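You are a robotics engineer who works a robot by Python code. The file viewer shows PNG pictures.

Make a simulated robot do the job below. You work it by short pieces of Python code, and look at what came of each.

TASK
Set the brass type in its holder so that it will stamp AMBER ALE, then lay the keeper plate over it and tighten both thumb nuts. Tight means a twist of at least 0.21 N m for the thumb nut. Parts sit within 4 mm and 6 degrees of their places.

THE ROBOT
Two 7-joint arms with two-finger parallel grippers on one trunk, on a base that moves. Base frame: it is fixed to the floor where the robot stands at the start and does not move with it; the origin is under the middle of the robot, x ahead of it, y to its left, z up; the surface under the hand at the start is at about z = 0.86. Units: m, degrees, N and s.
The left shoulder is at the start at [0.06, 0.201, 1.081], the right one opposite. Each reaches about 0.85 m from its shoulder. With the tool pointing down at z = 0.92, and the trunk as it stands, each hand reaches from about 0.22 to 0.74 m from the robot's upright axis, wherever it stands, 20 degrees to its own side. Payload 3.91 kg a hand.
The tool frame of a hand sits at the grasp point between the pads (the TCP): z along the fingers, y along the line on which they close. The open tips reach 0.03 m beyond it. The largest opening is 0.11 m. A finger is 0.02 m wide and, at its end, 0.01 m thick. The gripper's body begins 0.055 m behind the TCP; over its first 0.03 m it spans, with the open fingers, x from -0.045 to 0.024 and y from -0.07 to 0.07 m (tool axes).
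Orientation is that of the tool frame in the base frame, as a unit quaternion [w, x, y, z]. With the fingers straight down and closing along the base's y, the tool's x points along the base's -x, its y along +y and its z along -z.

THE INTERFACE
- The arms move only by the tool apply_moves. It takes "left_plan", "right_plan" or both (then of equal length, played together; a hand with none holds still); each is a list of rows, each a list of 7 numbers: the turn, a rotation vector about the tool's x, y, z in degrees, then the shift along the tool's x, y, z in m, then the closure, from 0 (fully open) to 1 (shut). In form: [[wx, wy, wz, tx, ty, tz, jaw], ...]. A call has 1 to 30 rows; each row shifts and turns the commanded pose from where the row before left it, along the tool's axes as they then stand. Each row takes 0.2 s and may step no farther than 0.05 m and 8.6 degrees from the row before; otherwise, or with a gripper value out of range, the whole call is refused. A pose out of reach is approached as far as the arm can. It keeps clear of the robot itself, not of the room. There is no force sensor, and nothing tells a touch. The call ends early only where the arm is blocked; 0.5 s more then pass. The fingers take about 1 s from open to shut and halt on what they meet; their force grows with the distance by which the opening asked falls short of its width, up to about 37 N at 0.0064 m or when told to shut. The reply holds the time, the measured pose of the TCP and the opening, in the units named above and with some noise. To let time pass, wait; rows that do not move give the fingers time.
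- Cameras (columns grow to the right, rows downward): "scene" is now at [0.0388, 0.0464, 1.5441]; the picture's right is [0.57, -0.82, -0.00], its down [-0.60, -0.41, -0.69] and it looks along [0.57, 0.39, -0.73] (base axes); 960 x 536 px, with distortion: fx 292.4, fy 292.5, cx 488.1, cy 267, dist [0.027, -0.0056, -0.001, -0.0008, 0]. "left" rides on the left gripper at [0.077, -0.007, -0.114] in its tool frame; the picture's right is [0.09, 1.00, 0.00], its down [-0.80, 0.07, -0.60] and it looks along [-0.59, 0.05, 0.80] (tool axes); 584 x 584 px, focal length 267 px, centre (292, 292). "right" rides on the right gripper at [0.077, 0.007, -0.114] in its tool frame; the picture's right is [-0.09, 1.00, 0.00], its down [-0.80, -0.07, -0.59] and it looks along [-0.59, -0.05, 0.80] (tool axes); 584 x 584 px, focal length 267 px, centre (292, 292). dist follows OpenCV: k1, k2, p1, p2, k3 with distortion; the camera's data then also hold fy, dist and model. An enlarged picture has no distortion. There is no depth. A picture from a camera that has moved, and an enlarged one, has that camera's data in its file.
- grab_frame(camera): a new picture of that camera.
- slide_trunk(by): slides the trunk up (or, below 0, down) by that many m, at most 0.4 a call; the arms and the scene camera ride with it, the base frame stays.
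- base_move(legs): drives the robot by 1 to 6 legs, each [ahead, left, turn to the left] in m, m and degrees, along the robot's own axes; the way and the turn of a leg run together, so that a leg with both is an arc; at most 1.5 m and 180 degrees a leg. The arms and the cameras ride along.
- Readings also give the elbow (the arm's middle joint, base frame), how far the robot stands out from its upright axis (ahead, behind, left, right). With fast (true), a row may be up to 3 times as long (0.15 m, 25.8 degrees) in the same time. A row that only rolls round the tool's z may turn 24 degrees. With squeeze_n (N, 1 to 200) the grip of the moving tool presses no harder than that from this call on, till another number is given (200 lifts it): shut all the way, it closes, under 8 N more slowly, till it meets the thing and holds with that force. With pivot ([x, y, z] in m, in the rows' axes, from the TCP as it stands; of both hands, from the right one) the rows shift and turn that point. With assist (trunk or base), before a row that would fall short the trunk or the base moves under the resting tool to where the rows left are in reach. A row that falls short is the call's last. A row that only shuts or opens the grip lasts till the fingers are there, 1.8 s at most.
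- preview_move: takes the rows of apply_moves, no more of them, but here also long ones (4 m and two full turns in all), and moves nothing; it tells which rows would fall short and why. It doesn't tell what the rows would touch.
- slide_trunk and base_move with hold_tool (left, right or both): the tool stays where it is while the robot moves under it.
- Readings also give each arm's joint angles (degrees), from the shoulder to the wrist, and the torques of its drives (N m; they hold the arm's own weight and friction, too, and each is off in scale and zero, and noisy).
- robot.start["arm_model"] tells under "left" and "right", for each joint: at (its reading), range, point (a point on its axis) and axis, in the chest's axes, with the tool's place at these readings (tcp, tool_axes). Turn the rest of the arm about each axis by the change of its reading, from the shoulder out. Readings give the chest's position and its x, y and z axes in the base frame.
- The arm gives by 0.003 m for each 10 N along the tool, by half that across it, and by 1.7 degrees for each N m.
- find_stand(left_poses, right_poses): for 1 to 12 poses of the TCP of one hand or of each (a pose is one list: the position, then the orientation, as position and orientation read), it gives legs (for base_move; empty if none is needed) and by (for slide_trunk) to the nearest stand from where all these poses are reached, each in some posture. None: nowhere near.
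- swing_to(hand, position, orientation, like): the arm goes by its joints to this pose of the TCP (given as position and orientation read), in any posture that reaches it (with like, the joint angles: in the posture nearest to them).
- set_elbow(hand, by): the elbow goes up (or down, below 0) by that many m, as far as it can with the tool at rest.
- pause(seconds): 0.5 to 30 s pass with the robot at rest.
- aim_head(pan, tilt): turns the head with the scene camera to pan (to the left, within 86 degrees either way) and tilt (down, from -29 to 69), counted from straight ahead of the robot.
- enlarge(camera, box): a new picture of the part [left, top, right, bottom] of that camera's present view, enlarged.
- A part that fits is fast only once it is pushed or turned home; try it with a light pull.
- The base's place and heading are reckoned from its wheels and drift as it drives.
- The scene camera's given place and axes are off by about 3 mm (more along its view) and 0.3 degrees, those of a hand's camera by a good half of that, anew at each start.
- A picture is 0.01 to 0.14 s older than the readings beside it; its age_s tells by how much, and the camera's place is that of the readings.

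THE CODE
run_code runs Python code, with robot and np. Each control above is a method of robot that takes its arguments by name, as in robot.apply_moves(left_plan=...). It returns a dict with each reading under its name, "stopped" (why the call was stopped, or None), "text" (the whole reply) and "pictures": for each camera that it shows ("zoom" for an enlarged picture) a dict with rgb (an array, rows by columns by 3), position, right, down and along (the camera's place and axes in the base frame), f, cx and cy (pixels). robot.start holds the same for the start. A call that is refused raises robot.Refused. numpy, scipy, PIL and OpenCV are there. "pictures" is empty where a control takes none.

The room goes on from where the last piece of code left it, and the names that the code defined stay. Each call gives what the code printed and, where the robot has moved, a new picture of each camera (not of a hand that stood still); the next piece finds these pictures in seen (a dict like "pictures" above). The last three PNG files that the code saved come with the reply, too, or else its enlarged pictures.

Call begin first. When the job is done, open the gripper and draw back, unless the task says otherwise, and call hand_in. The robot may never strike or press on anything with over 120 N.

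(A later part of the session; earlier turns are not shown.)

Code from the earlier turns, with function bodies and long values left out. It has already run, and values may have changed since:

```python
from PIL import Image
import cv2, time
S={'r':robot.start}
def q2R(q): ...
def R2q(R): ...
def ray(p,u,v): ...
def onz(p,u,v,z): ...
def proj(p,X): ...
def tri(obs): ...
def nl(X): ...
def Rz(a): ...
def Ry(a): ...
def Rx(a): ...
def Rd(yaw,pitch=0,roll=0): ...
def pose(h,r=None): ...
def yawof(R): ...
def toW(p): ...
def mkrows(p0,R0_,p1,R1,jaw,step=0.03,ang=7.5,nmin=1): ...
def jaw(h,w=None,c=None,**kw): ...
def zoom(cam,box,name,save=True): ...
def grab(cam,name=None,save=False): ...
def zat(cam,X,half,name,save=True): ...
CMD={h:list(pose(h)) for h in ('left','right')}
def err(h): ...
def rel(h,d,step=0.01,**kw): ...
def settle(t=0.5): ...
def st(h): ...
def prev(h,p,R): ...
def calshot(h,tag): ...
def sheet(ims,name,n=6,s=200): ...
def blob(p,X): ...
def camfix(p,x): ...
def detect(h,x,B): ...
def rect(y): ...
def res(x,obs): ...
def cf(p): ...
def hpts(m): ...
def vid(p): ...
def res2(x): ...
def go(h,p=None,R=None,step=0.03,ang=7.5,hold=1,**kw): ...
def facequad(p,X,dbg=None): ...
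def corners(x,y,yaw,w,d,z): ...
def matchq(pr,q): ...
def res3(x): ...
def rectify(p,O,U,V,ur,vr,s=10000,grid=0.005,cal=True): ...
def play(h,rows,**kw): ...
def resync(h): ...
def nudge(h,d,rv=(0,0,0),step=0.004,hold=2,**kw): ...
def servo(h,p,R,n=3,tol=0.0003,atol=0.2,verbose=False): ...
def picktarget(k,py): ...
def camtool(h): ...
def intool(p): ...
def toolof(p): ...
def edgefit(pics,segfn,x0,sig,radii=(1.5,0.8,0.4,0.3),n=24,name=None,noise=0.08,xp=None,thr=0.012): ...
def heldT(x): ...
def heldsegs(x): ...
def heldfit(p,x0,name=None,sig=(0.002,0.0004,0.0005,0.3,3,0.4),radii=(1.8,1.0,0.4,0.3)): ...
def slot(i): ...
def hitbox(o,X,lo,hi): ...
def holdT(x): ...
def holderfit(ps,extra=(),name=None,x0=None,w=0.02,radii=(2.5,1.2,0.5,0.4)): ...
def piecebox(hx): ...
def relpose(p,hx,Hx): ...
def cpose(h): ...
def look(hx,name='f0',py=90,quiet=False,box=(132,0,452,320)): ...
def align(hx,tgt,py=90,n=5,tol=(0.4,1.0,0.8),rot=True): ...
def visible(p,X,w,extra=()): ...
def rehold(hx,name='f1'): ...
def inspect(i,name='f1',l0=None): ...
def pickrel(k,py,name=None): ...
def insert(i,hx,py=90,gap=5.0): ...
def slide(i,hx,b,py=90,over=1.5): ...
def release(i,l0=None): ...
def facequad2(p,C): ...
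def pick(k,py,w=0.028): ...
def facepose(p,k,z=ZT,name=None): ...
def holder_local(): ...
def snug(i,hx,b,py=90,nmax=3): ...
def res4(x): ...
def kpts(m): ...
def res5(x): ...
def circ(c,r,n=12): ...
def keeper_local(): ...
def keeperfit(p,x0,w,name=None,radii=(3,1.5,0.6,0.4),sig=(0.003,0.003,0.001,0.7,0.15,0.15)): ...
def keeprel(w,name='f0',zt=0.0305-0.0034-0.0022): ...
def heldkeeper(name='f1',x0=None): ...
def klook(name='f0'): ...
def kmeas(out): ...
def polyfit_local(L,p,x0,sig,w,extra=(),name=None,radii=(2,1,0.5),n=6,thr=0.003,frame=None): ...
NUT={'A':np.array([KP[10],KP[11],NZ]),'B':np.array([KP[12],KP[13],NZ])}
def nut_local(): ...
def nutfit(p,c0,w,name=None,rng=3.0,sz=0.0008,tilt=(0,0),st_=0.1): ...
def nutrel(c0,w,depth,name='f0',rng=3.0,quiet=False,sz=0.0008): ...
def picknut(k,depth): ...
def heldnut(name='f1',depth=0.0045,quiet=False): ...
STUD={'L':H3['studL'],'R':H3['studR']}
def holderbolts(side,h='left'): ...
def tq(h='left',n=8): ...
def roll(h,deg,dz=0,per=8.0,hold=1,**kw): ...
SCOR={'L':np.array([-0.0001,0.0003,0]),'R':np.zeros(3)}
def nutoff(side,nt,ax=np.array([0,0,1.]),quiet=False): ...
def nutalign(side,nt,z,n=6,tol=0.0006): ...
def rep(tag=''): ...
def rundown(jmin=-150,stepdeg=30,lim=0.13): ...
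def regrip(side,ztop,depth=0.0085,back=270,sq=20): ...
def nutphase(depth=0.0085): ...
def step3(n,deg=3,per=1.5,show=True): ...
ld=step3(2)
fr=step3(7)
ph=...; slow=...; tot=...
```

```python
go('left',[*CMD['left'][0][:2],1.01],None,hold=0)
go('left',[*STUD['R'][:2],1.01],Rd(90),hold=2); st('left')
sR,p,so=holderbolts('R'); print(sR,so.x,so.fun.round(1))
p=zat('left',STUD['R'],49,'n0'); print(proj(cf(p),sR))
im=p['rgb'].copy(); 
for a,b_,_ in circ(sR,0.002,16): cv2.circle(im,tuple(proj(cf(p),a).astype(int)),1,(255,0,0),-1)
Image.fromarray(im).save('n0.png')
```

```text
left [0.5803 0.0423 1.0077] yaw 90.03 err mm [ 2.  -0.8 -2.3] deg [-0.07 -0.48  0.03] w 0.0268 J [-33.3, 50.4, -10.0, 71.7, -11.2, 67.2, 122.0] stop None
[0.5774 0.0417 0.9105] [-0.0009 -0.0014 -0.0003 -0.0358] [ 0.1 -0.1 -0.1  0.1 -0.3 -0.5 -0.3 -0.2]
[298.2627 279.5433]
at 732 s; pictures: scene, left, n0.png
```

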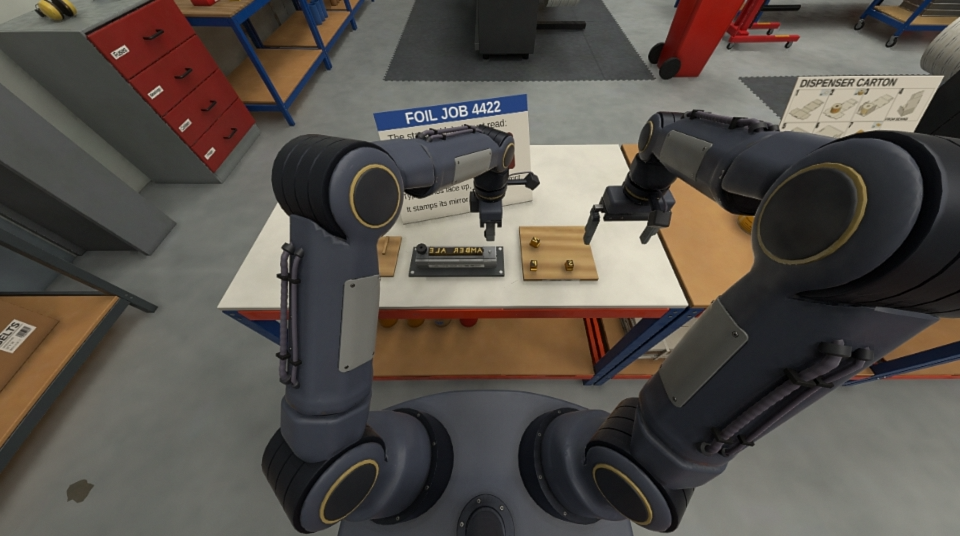

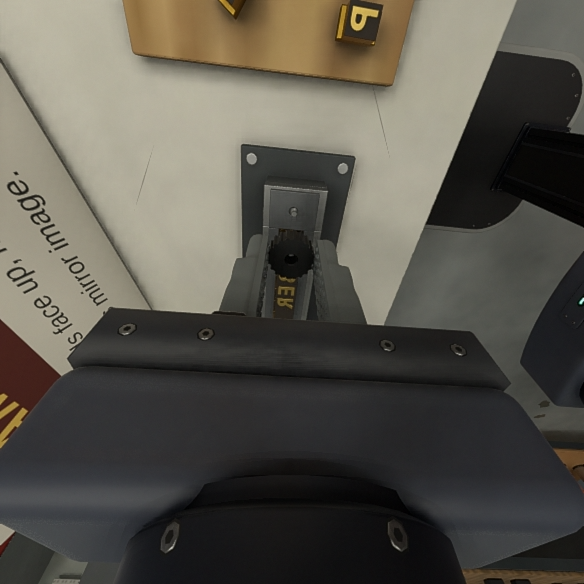

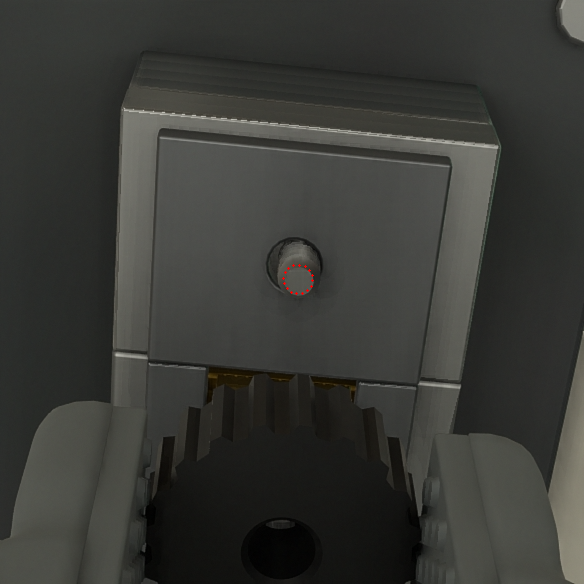

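```python
def nutoff(side,nt,ax=np.array([0,0,1.]),quiet=False):
    s_,p,so=holderbolts(side); s_=s_+SCOR[side]; tp,tR=toolof(p); bot=tp+tR@(nt+ax*0.024); o=bot-s_
    rv=np.degrees(np.cross(-(tR@ax),[0,0,1.]))
    if not quiet: print('nut bottom - stud top',(o*1000).round(2),'tilt fix',rv.round(2),'err',err('left')[0].round(1))
    return o,rv
nt,ax=heldnut(None,depth=0.0085)
go('left',[*STUD['R'][:2],0.972],Rd(90),step=0.01,hold=2)
o=nutalign('R',nt,0.005,tol=0.001,n=3); o=nutalign('R',nt,0.001,n=4)
for k in range(4):
    z0=o[2]; nudge('left',[-o[0]*0.5,-o[1]*0.5,-0.0015],step=0.0015); o,rv=nutoff('R',nt)
    if z0-o[2]<0.0005 and o[2]<-0.001: break
nt2,ax2=heldnut('f0',depth=0.0085); zat('scene',STUD['R'],25,'srow')
```

```text
nut in tool [-0.49 -0.04 22.33] tilt deg [ 0.07 -0.51] ph 13.9 225 mad 0.03 sd [0.03 0.19 0.35 0.16 0.36 0.35]
nut bottom - stud top [ 2.04 -0.32 12.9 ] tilt fix [ 0.07  0.45 -0.  ] err [ 1.7 -2.5 -1.7]
nut bottom - stud top [-0.33  0.05  4.76] tilt fix [ 0.02 -0.16  0.  ] err [ 1.5 -1.  -2.7]
nut bottom - stud top [-0.33  0.05  4.76] tilt fix [ 0.02 -0.16  0.  ] err [ 1.5 -1.  -2.7]
nut bottom - stud top [-0.44  0.03  1.84] tilt fix [ 0.03  0.02 -0.  ] err [ 1.4 -1.4 -2. ]
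nut bottom - stud top [-0.33  0.27  1.13] tilt fix [ 0.01 -0.18  0.  ] err [ 1.2 -1.2 -1.1]
nut bottom - stud top [ 0.56 -0.36  0.25] tilt fix [-0.02 -0.03  0.  ] err [ 2.  -2.3 -1.4]
nut bottom - stud top [-0.31 -0.05 -2.41] tilt fix [-0.01 -0.15  0.  ] err [ 2.4 -1.7 -1.3]
nut bottom - stud top [-0.29 -0.06 -2.47] tilt fix [ 0.07 -0.21  0.  ] err [ 2.2 -1.7  0.2]
nut in tool [-0.51 -0.04 22.41] tilt deg [ 0.17 -0.35] ph 13.9 219 mad 0.03 sd [0.04 0.2  0.36 0.17 0.37 0.36]
at 739 s; pictures: scene, left, f0.png, srow.png
```

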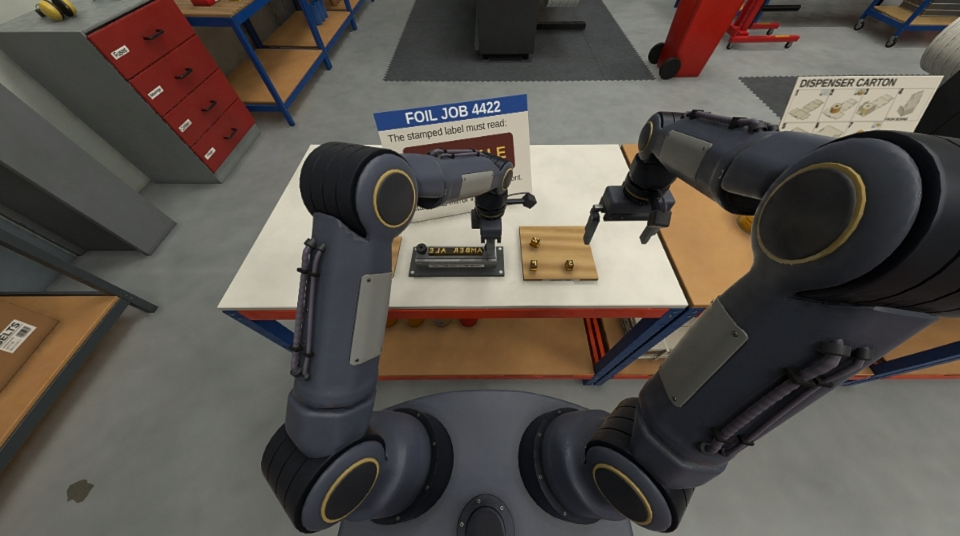

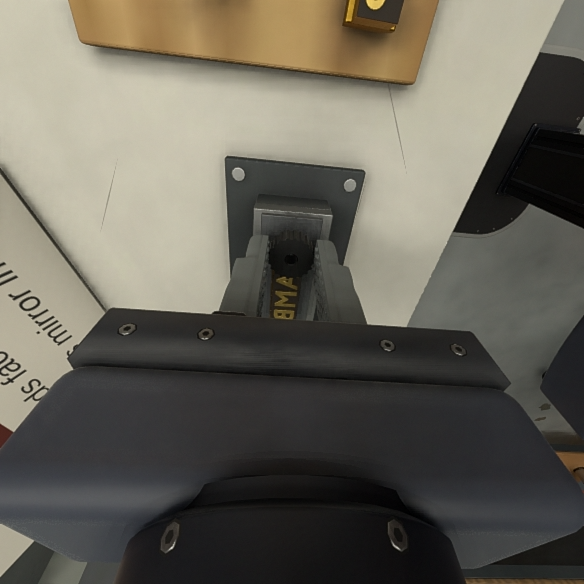

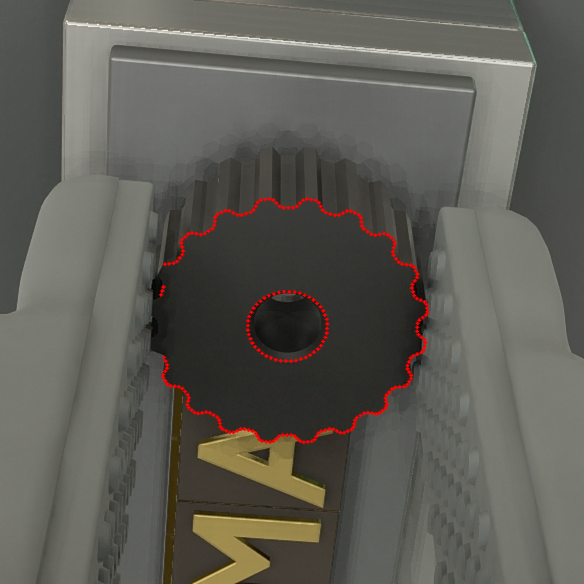

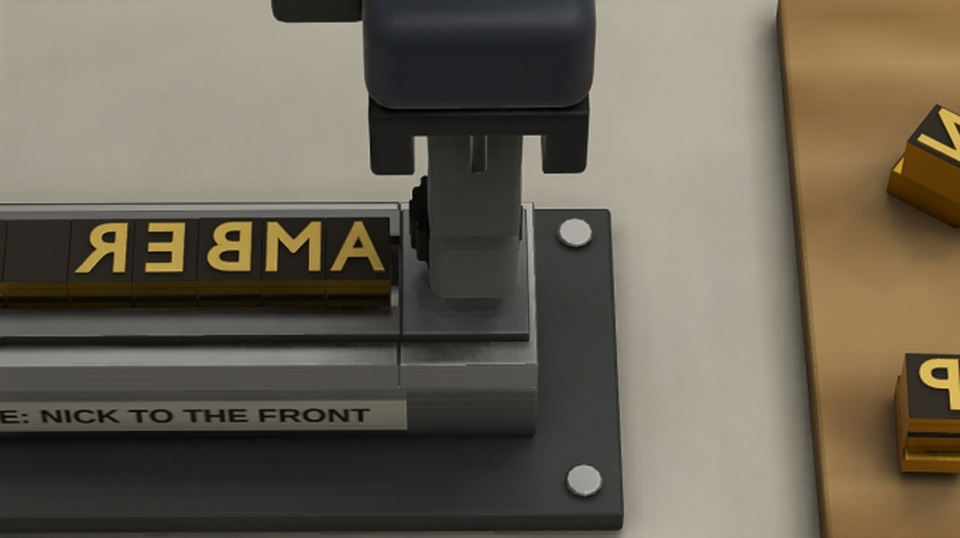

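```python
def stroke(total=270,stepdeg=22.5,lim=0.12):
    tot=0
    while tot<total-1 and S['r']['left_joint angles'][6]>-150:
        roll('left',stepdeg,dz=0.001*stepdeg/360,per=7.5); tot+=stepdeg; t=S['r']['left_joint torques'][6]
        if t<-0.09:
            t2=settle(0.5)['left_joint torques'][6]; t3=settle(0.5)['left_joint torques'][6]
            if (t+t2+t3)/3<-lim: rep('resist'); print('torque',t,t2,t3,'after',tot); return tot,True
    rep('end'); return tot,False
print(stroke()); nt2,ax2=heldnut('f0',depth=0.0085)
x=regrip('R',0.9315)
```

```text
end yaw -179.9 z 0.9538 err [ 2.2 -0.8  0.2] [-0.04 -0.22  0.13] J7 -123.4 T7 0.0 w 0.027
(270.0, False)
nut in tool [-0.19 -0.14 22.13] tilt deg [0.57 0.25] ph 14.9 229 mad 0.03 sd [0.21 0.04 0.37 0.16 0.35 0.37]
nut [0.5771 0.041  0.9307] ph 15.0 262 mad 0.02 sc 0.0104 sdz 0.19 d [-1.34  0.28  0.41]
nut [0.5765 0.0417 0.9311] ph 14.9 263 mad 0.03 sc 0.0103 sdz 0.19 d [ 0.1   0.14 -0.38]
grip yaw 90.2 z 0.9531 err [ 2.6 -1.4 -0.9] [ 0.19 -0.4   0.19] J7 122.7 T7 -0.01 w 0.0269
at 758 s; pictures: scene, f0.png, f1.png
```

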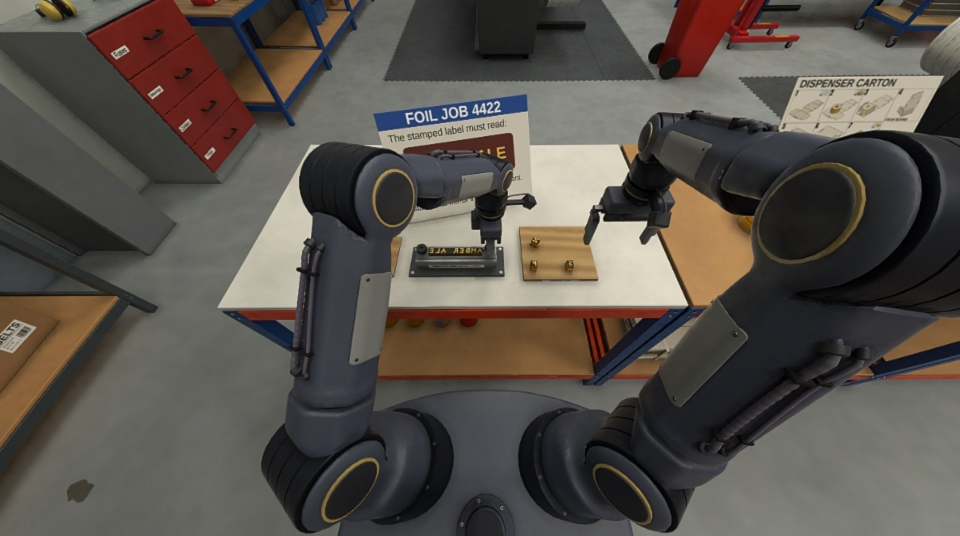

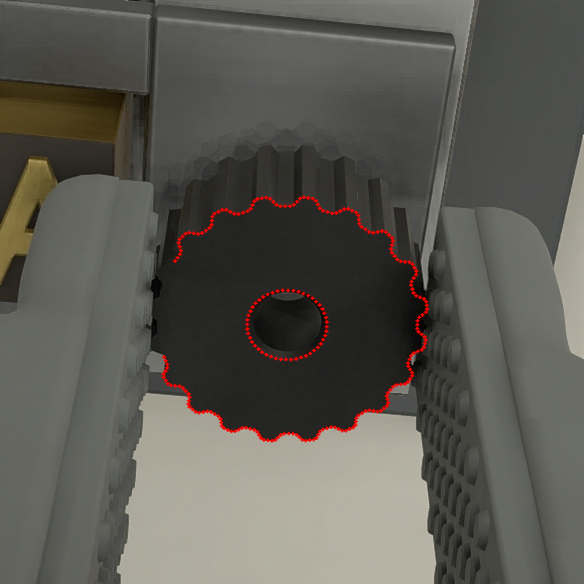

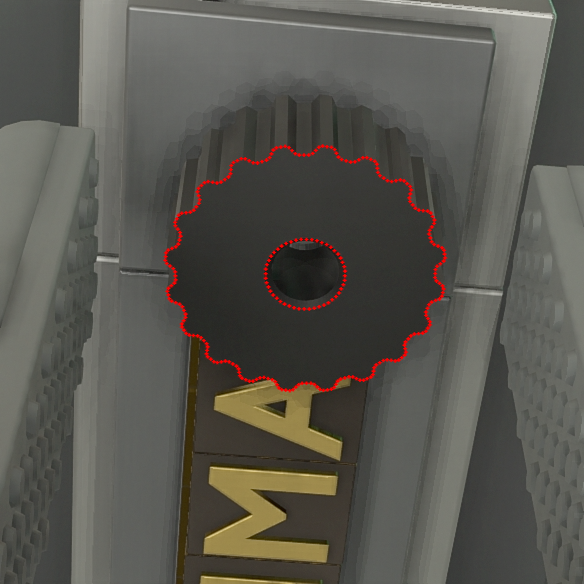

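```python
zt=0.9313
for k in range(4):
    ph0=nutphase()[1]; tot,res_=stroke(); ph1=nutphase()[1]; zt-=0.00075
    print('stroke',k,tot,res_,'slip %.1f'%((ph1-ph0+5)%18-5))
    if res_: break
    x=regrip('R',zt); zt=0.7*zt+0.3*x[2]
print('height by bolts',nutoff('R',heldnut('f0',depth=0.0085)[0])[0] if not res_ else None)
```

```text
end yaw -179.9 z 0.9535 err [2.8 0.3 0.3] [-0.1  -0.67  0.13] J7 -122.8 T7 -0.06 w 0.027
stroke 0 270.0 False slip 0.7
nut [0.5773 0.0412 0.93  ] ph 15.4 255 mad 0.02 sc 0.0101 sdz 0.19 d [ 1.22  0.67 -1.38]
nut [0.5783 0.0416 0.9306] ph 15.4 253 mad 0.02 sc 0.0101 sdz 0.19 d [-0.41 -0.13 -0.54]
grip yaw 90.2 z 0.9524 err [ 1.8 -0.9  0.4] [-0.37 -0.24  0.19] J7 122.2 T7 0.09 w 0.027
end yaw -179.6 z 0.9524 err [1.6 0.2 1.2] [-0.03 -0.22  0.37] J7 -123.0 T7 -0.07 w 0.0265
stroke 1 270.0 False slip 0.7
nut [0.5776 0.0415 0.9301] ph 16.1 265 mad 0.03 sc 0.0099 sdz 0.19 d [ 0.01 -0.19 -0.42]
grip yaw 90.2 z 0.9505 err [ 2.1 -2.3 -0.7] [-0.14 -0.35  0.19] J7 122.6 T7 0.06 w 0.0266
end yaw -179.6 z 0.9517 err [ 2.4 -0.   1.2] [-0.13 -0.09  0.37] J7 -122.6 T7 -0.01 w 0.0268
stroke 2 270.0 False slip 0.9
nut [0.5768 0.0418 0.9287] ph 17.0 264 mad 0.03 sc 0.0103 sdz 0.19 d [-0.03 -0.18 -0.49]
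grip yaw 90.3 z 0.9515 err [ 1.4 -0.8  1. ] [ 0.03 -0.38  0.35] J7 123.4 T7 -0.04 w 0.0267
end yaw -179.9 z 0.9522 err [ 1.1 -1.2  2.5] [ 0.08 -0.23  0.13] J7 -122.6 T7 -0.01 w 0.0268
stroke 3 270.0 False slip 0.3
nut [0.5774 0.0411 0.9266] ph 17.1 250 mad 0.03 sc 0.0094 sdz 0.20 d [ 0.   0.1 -1.9]
nut [0.5765 0.0416 0.9285] ph 17.2 257 mad 0.03 sc 0.0095 sdz 0.19 d [-0.15 -0.39 -0.17]
grip yaw 90.2 z 0.9490 err [ 1.7 -1.9  1. ] [-0.07 -0.45  0.19] J7 123.7 T7 0.03 w 0.0268
nut in tool [ 0.22 -0.04 21.86] tilt deg [ 0.14 -0.05] ph 16.9 234 mad 0.03 sd [0.03 0.19 0.34 0.16 0.36 0.34]
nut bottom - stud top [-0.09 -0.13 -6.2 ] tilt fix [-0.06 -0.05  0.  ] err [ 1.7 -1.9  1. ]
height by bolts [-0.0001 -0.0001 -0.0062]
at 834 s; pictures: scene, left, f1.png, f0.png
```

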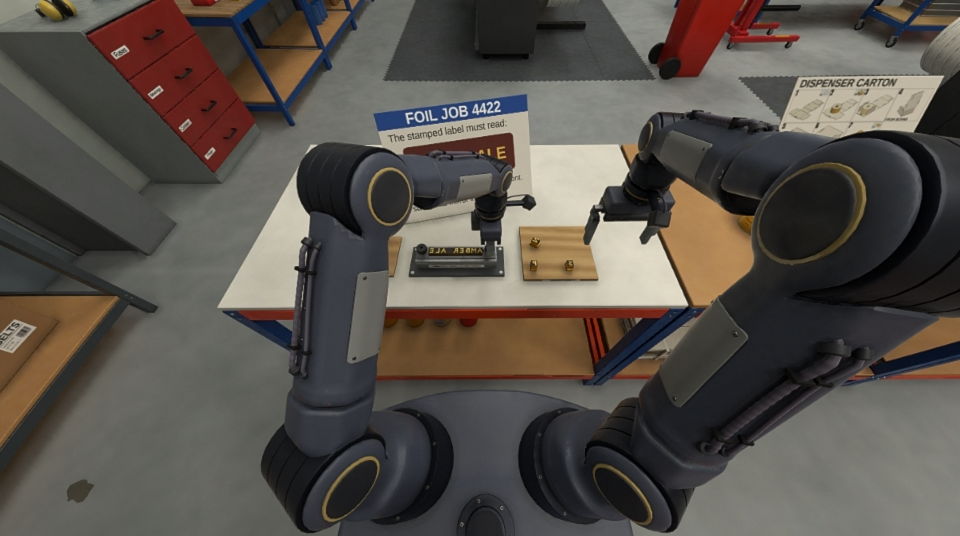

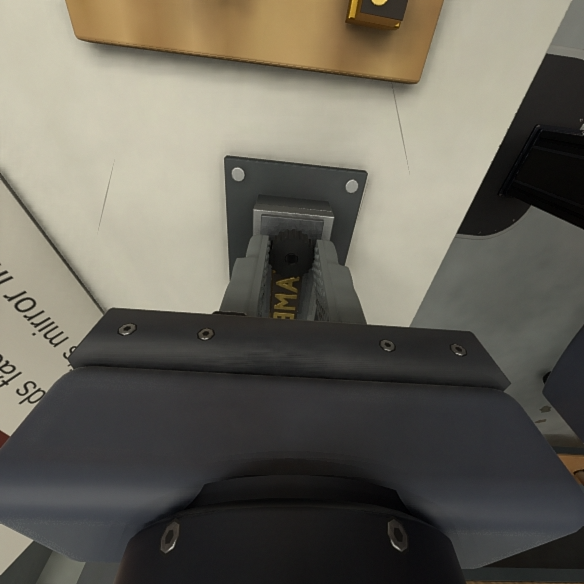

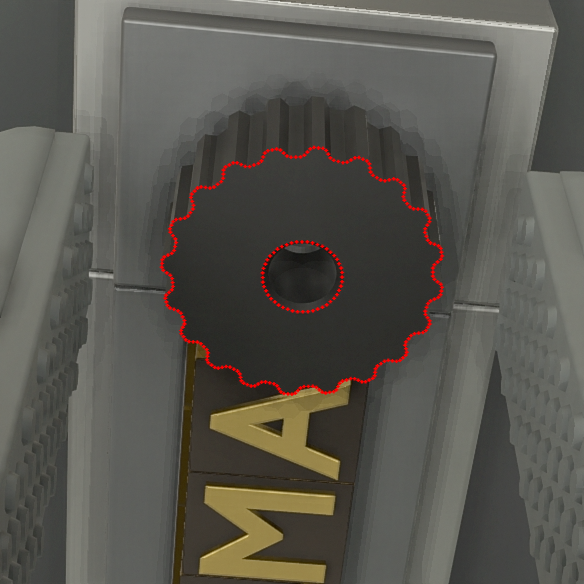

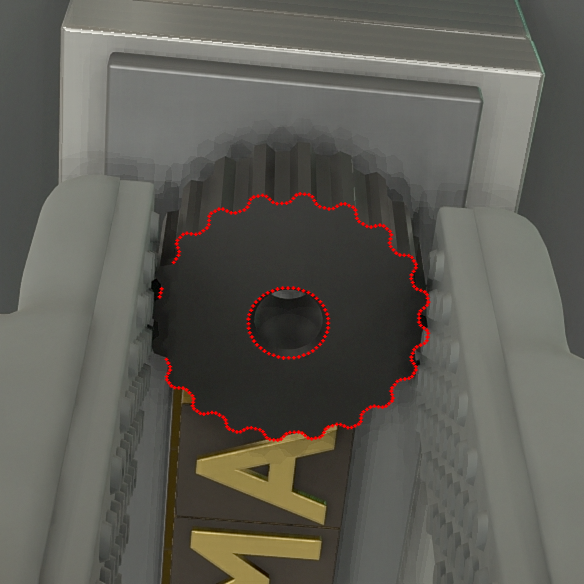

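```python
def tighten(nmax=44,deg=6):
    ph=nutphase()[0]; tot=0; slow=0
    for k in range(nmax):
        if S['r']['left_joint angles'][6]<-145: print('end of stroke'); return False
        roll('left',deg,per=3); v=[S['r']['left_joint torques'][6],settle(0.5)['left_joint torques'][6]]
        p2=nutphase()[0]; dph=(ph-p2+5)%18-5; ph=p2; tot+=dph
        print(k,'yaw %.0f'%yawof(pose('left')[1]),'z',S['r']['left_position'][2],v,'nut turned %.1f total %.0f'%(dph,tot))
        slow=slow+1 if dph<0.35*deg else 0
        if slow>=2 or v[0]<-0.65: return True
    return False
jaw('left',c=1,squeeze_n=200); settle(0.5)
done=tighten(); print(done)
```

```text
0 yaw 84 z 0.949 [-0.1, 0.02] nut turned 6.0 total 6
1 yaw 78 z 0.9489 [-0.07, 0.0] nut turned 5.8 total 12
2 yaw 72 z 0.9489 [-0.08, -0.03] nut turned 6.0 total 18
3 yaw 66 z 0.9489 [0.0, -0.07] nut turned 6.2 total 24
4 yaw 60 z 0.9492 [-0.12, -0.04] nut turned 5.7 total 30
5 yaw 54 z 0.9492 [-0.03, -0.03] nut turned 6.4 total 36
6 yaw 49 z 0.9492 [-0.07, 0.0] nut turned 5.4 total 42
7 yaw 42 z 0.9492 [0.03, -0.01] nut turned 6.2 total 48
8 yaw 36 z 0.9492 [-0.1, 0.06] nut turned 5.9 total 54
9 yaw 30 z 0.9491 [-0.08, 0.06] nut turned 5.9 total 60
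10 yaw 24 z 0.9491 [-0.12, -0.04] nut turned 6.1 total 66
11 yaw 18 z 0.9492 [-0.08, -0.05] nut turned 5.9 total 72
12 yaw 12 z 0.9492 [-0.1, -0.08] nut turned 5.9 total 77
13 yaw 6 z 0.9505 [-0.13, -0.17] nut turned 6.2 total 84
14 yaw 0 z 0.9505 [-0.16, -0.13] nut turned 5.9 total 90
15 yaw -6 z 0.9505 [-0.19, -0.18] nut turned 6.2 total 96
16 yaw -11 z 0.9505 [-0.14, -0.18] nut turned 5.3 total 101
17 yaw -18 z 0.9505 [-0.22, -0.15] nut turned 6.3 total 107
18 yaw -24 z 0.9505 [-0.21, -0.14] nut turned 5.9 total 113
19 yaw -30 z 0.9505 [-0.2, 0.07] nut turned 5.8 total 119
20 yaw -36 z 0.9505 [-0.18, -0.09] nut turned 5.6 total 125
21 yaw -42 z 0.9505 [-0.3, -0.22] nut turned 5.8 total 131
22 yaw -47 z 0.9505 [-0.27, -0.31] nut turned 5.6 total 136
23 yaw -54 z 0.9501 [-0.37, -0.14] nut turned 5.7 total 142
24 yaw -59 z 0.9501 [-0.34, -0.14] nut turned 5.6 total 148
25 yaw -66 z 0.9501 [-0.35, -0.17] nut turned 6.0 total 154
26 yaw -71 z 0.9501 [-0.38, -0.32] nut turned 5.7 total 159
27 yaw -78 z 0.9501 [-0.37, -0.34] nut turned 5.6 total 165
28 yaw -84 z 0.9501 [-0.4, -0.29] nut turned 5.8 total 171
29 yaw -90 z 0.9513 [-0.42, -0.28] nut turned 3.5 total 174
30 yaw -96 z 0.9513 [-0.43, -0.23] nut turned 4.3 total 178
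31 yaw -102 z 0.9514 [-0.46, -0.29] nut turned 5.4 total 184
32 yaw -107 z 0.9514 [-0.46, -0.31] nut turned 5.1 total 189
33 yaw -114 z 0.9515 [-0.4, -0.25] nut turned 5.1 total 194
34 yaw -120 z 0.9515 [-0.52, -0.32] nut turned 5.3 total 199
35 yaw -126 z 0.9516 [-0.51, -0.33] nut turned 4.9 total 204
36 yaw -131 z 0.9518 [-0.55, -0.35] nut turned 3.6 total 208
37 yaw -138 z 0.9519 [-0.35, -0.3] nut turned 0.9 total 209
38 yaw -143 z 0.9521 [-0.43, -0.29] nut turned 0.6 total 209
True
at 884 s; pictures: scene, left, f0.png
```

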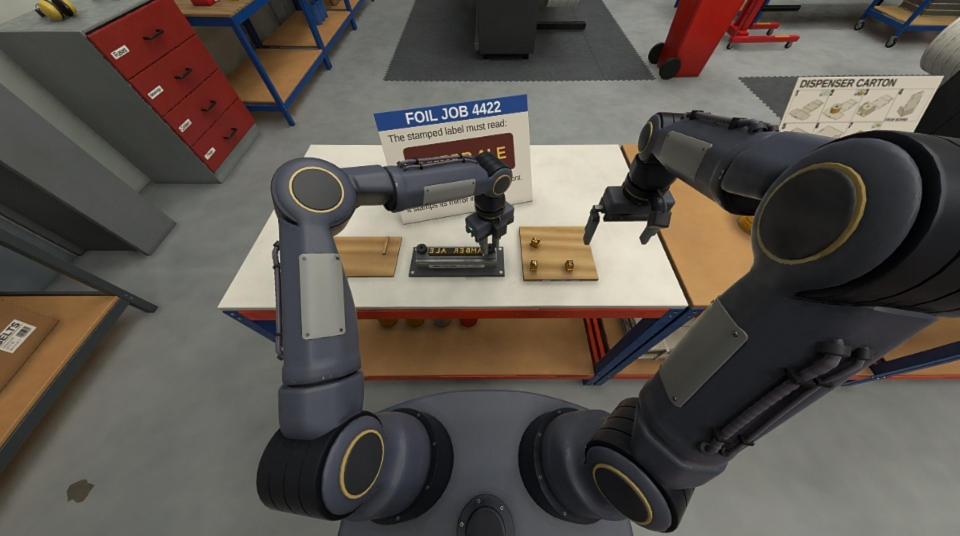

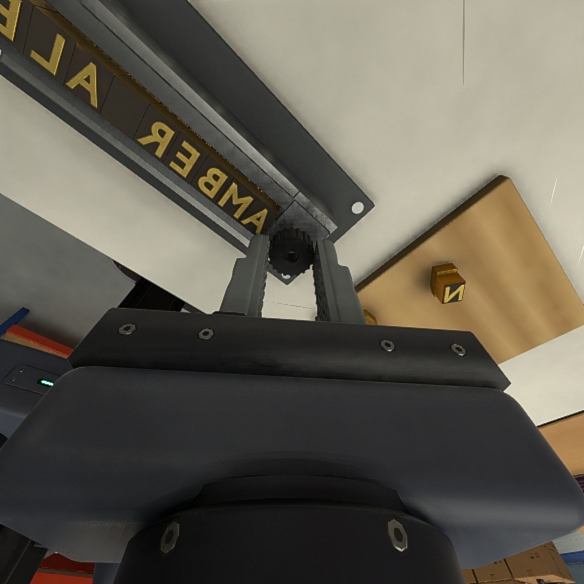

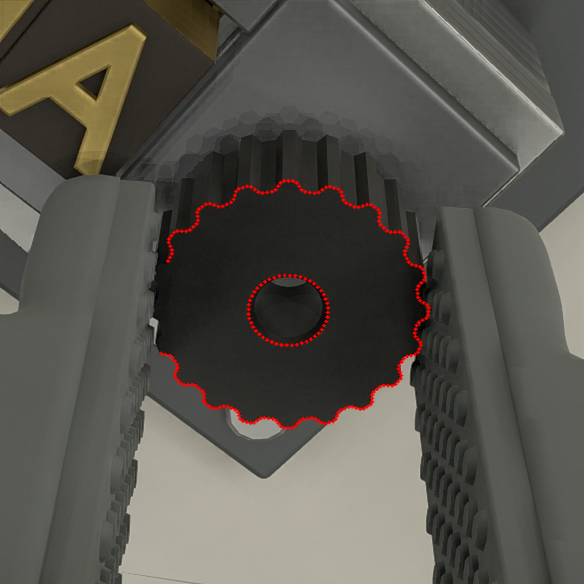

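```python
phR=nutphase()[0]
jaw('left',0.042); nudge('left',[0,0,0.045],step=0.012); roll('left',-54,per=9); resync('left')
go('left',[*STUD['L'][:2],0.995],Rd(-90),hold=1); go('left',[*STUD['L'][:2],0.968],Rd(-90),step=0.01,hold=2)
c=np.r_[STUD['L'][:2],0.928]
d,x,tR=nutrel(c,0.042,0.0085,'f1',rng=4); nudge('left',d+[0,0,0.007],step=0.005)
for i in range(4):
    d,x,tR=nutrel(c,0.042,0.0085,'f1')
    if np.all(np.abs(d)<[0.0006,0.0006,0.001]): break
    nudge('left',d*(1 if i==0 else 0.7))
jaw('left',c=1,squeeze_n=200); settle(0.5); print('phase',nutphase())
for k in range(2):
    roll('left',2,per=1); print([S['r']['left_joint torques'][6],settle(0.5)['left_joint torques'][6]],np.round(nutphase(),1))
```

```text
nut [0.579  0.2211 0.9274] ph 1.2 243 mad 0.03 sc 0.0106 sdz 0.23 d [ -0.17   3.27 -17.41]
nut [0.579  0.2217 0.9271] ph 1.3 248 mad 0.04 sc 0.0107 sdz 0.22 d [-1.02  0.32 -7.19]
nut [0.5789 0.2219 0.9276] ph 1.1 248 mad 0.03 sc 0.0107 sdz 0.21 d [ 0.59 -0.26 -0.56]
phase (np.float64(1.1073740964018626), np.float64(1.3108643037041077))
[-0.53, -0.3] [0.5 2.3]
[-0.45, -0.28] [17.5  3.2]
at 898 s; pictures: scene, left, f1.png, f0.png
```

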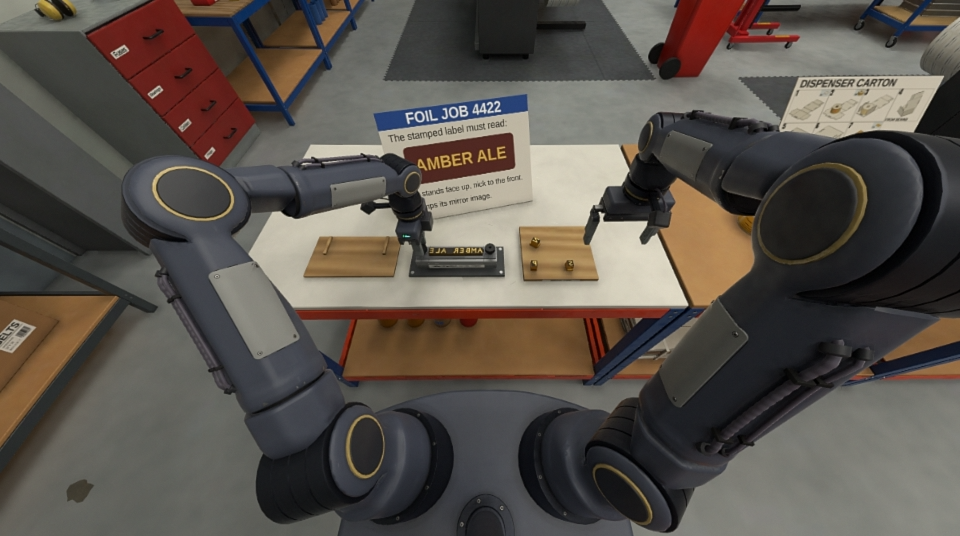

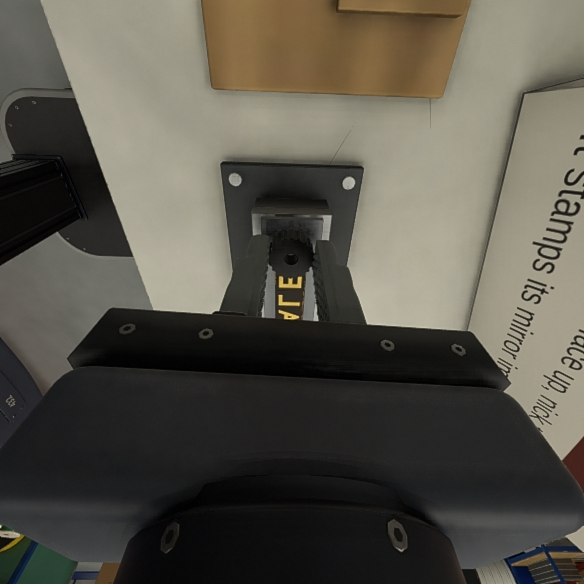

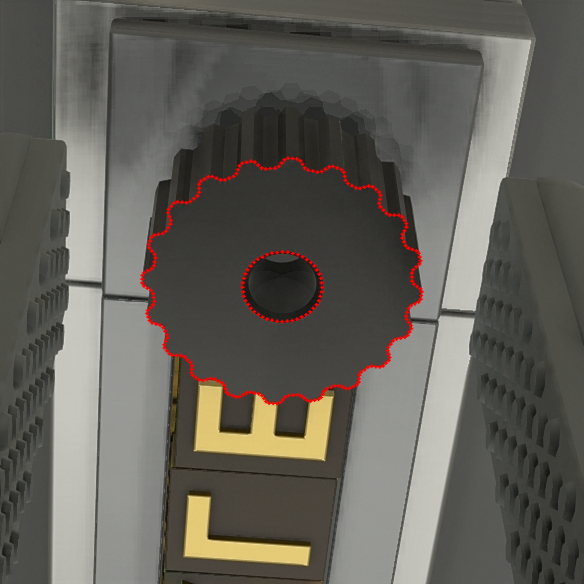

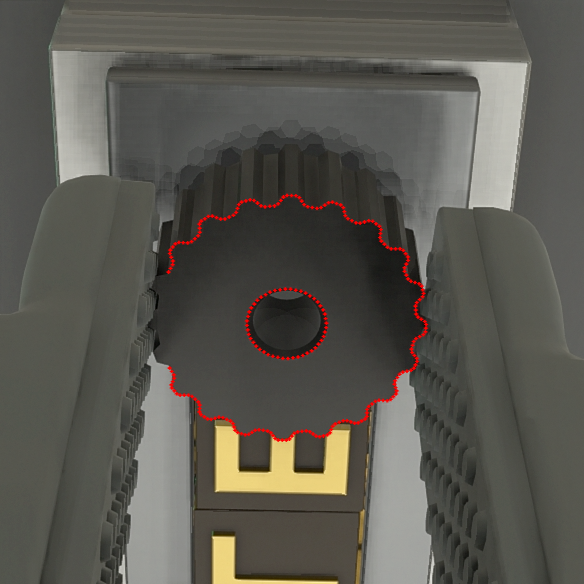

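```python
jaw('left',0.05); nudge('left',[0,0,0.06],step=0.012); jaw('left',0.11)
go('left',[0.54,0.133,1.01],Rd(0),hold=1)
r=prev('left',[0.525,0.133,0.975],Rd(0,-35))
if 'every row is in reach' in r['text']:
    go('left',[0.525,0.133,0.975],Rd(0,-35),step=0.015,ang=5,hold=2); st('left')
p=zat('left',[0.5787,0.133,0.91],150,'fa',save=False); Image.fromarray(p['rgb'][::-1,::-1]).save('fa.png')
a=zat('left',STUD['L'],49,'fb',save=False); b_=zat('left',STUD['R'],49,'fc',save=False)
Image.fromarray(np.hstack([a['rgb'][::-1,::-1],b_['rgb'][::-1,::-1]])).save('fb.png')
```

```text
every row is in reach
left [0.5254 0.1309 0.9757] yaw -0.27 err mm [ 0.4 -2.1  0.7] deg [-0.25 -0.19 -0.27] w 0.1099 J [-32.2, 31.0, -8.6, 120.3, -85.6, 26.1, 98.8] stop None
at 907 s; pictures: scene, left, fa.png, fb.png
```

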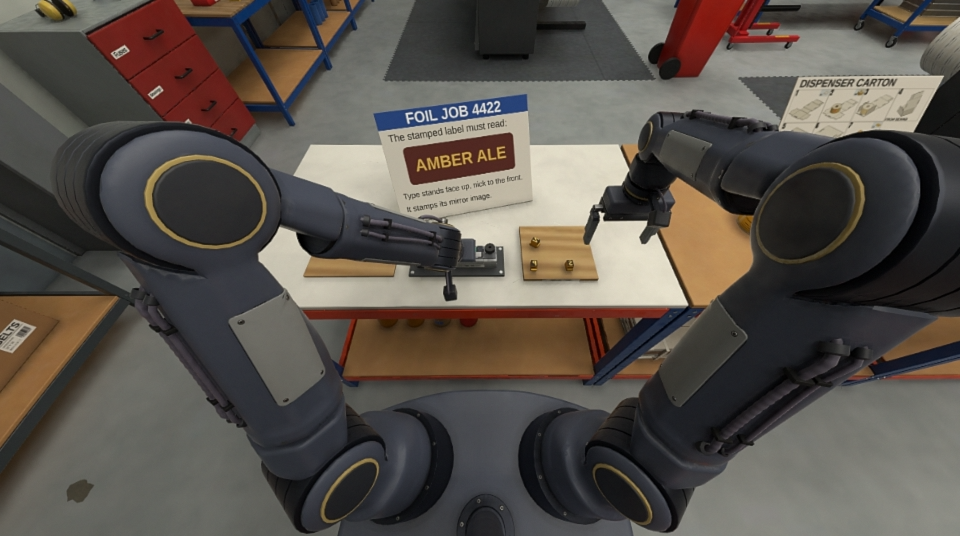

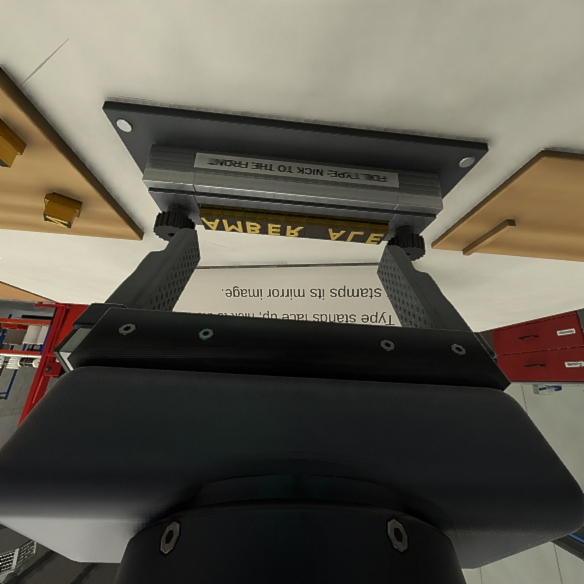

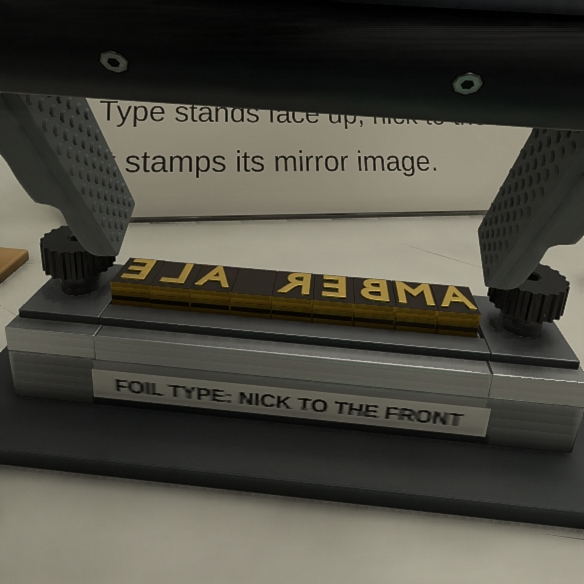

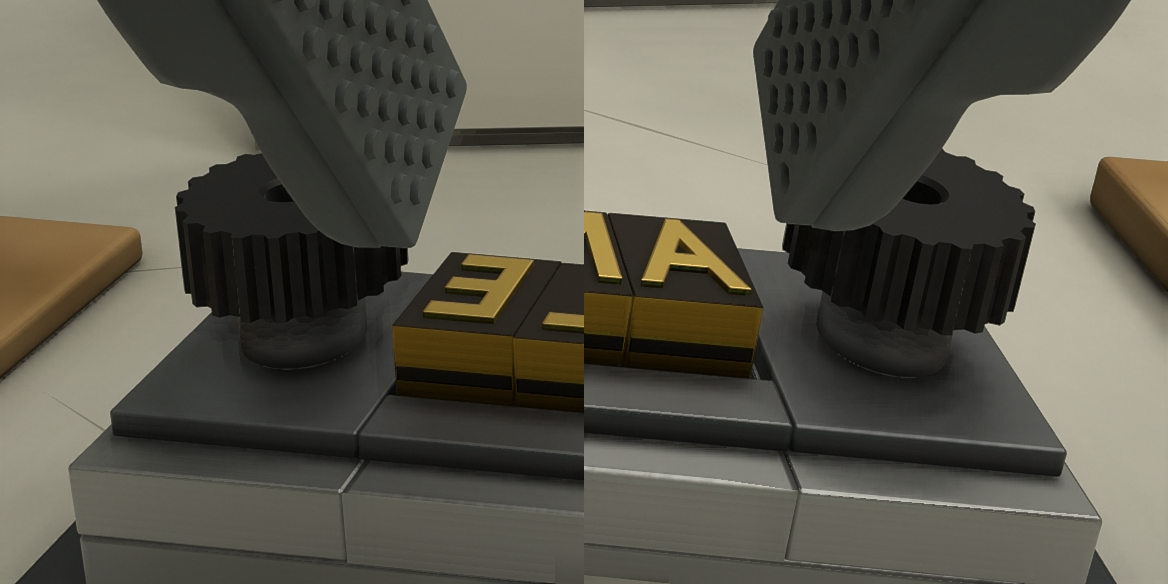

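```python
go('left',[0.53,0.133,1.06],Rd(0),step=0.015,ang=5,hold=0); go('left',[0.49,0.38,1.11],Rd(0),hold=2); settle(2); st('left'); st('right')
zat('scene',[0.5787,0.133,0.91],34,'srow'); zat('scene',[0.60,0.13,0.88],100,'sall')
```

```text
left [0.4878 0.382  1.1083] yaw -0.21 err mm [-2.2  2.  -1.7] deg [ 0.1  -0.13 -0.21] w 0.1099 J [9.6, 11.7, 4.4, 90.9, -21.5, 76.1, -0.1] stop None
right [ 0.4993 -0.2208  1.0739] yaw -0.33 err mm [-0.7 -0.8 -6.1] deg [-0.16 -0.33 -0.33] w 0.1095 J [-37.2, 22.6, -49.0, 94.3, -3.3, 66.9, -8.2] stop None
at 914 s; pictures: scene, left, srow.png, sall.png
```

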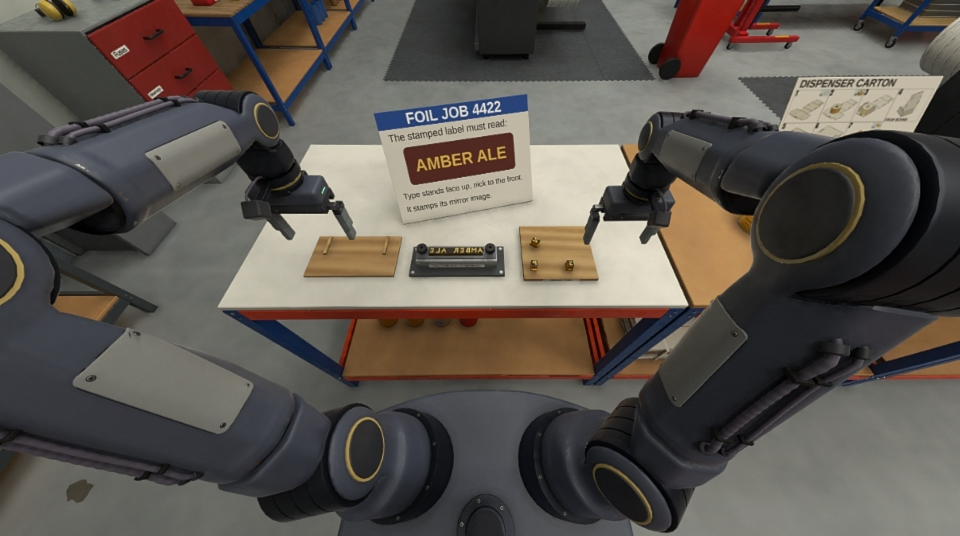

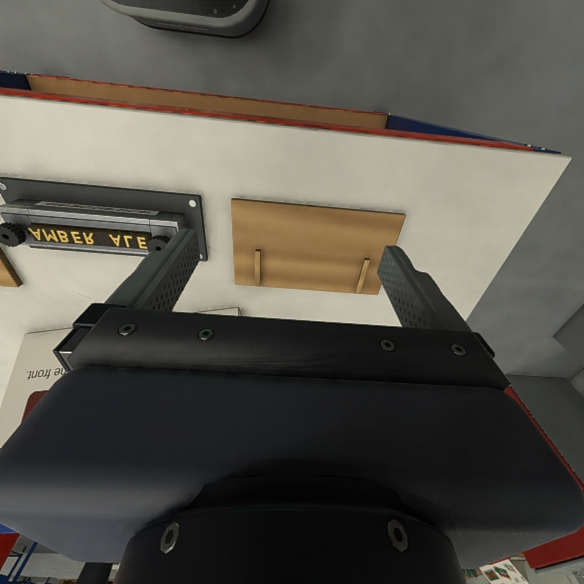

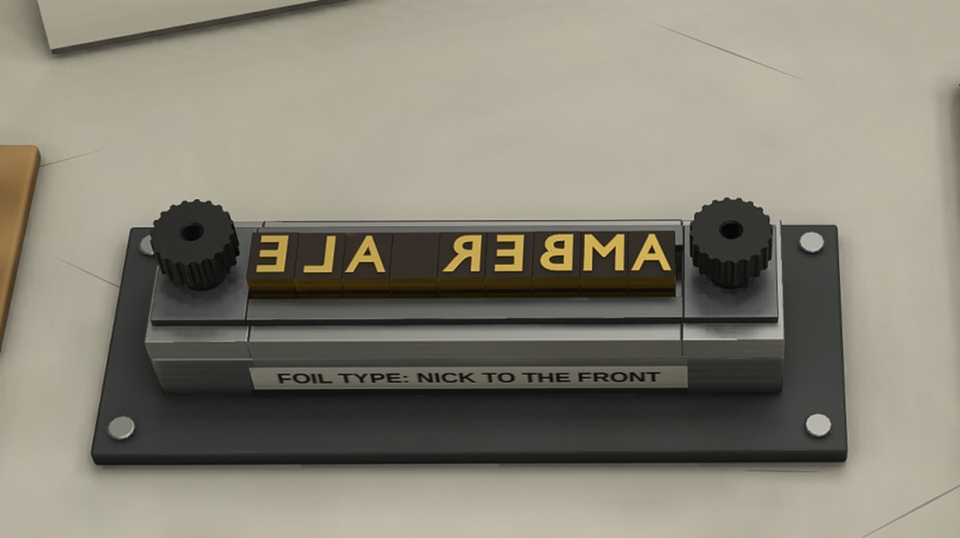

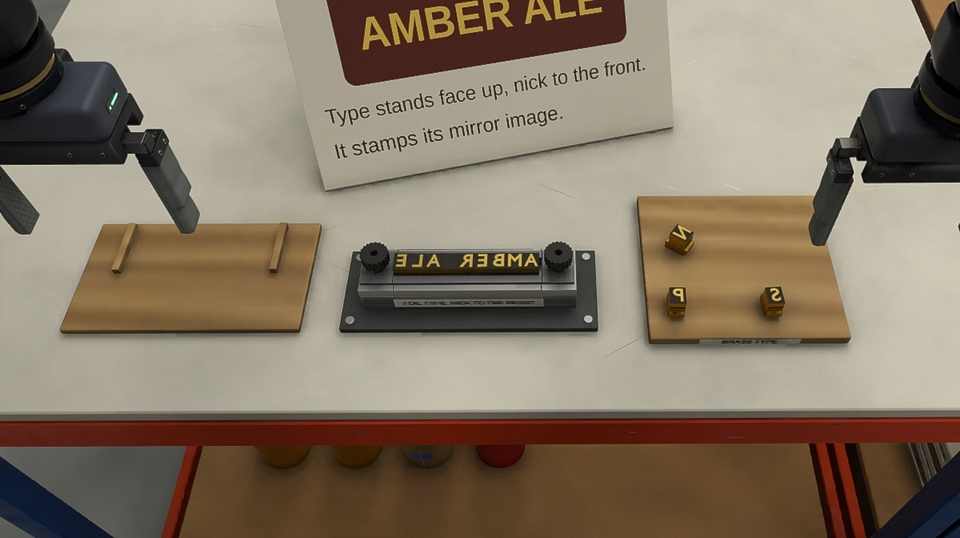

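Request:
hand_in()

```text
Handed in.
```

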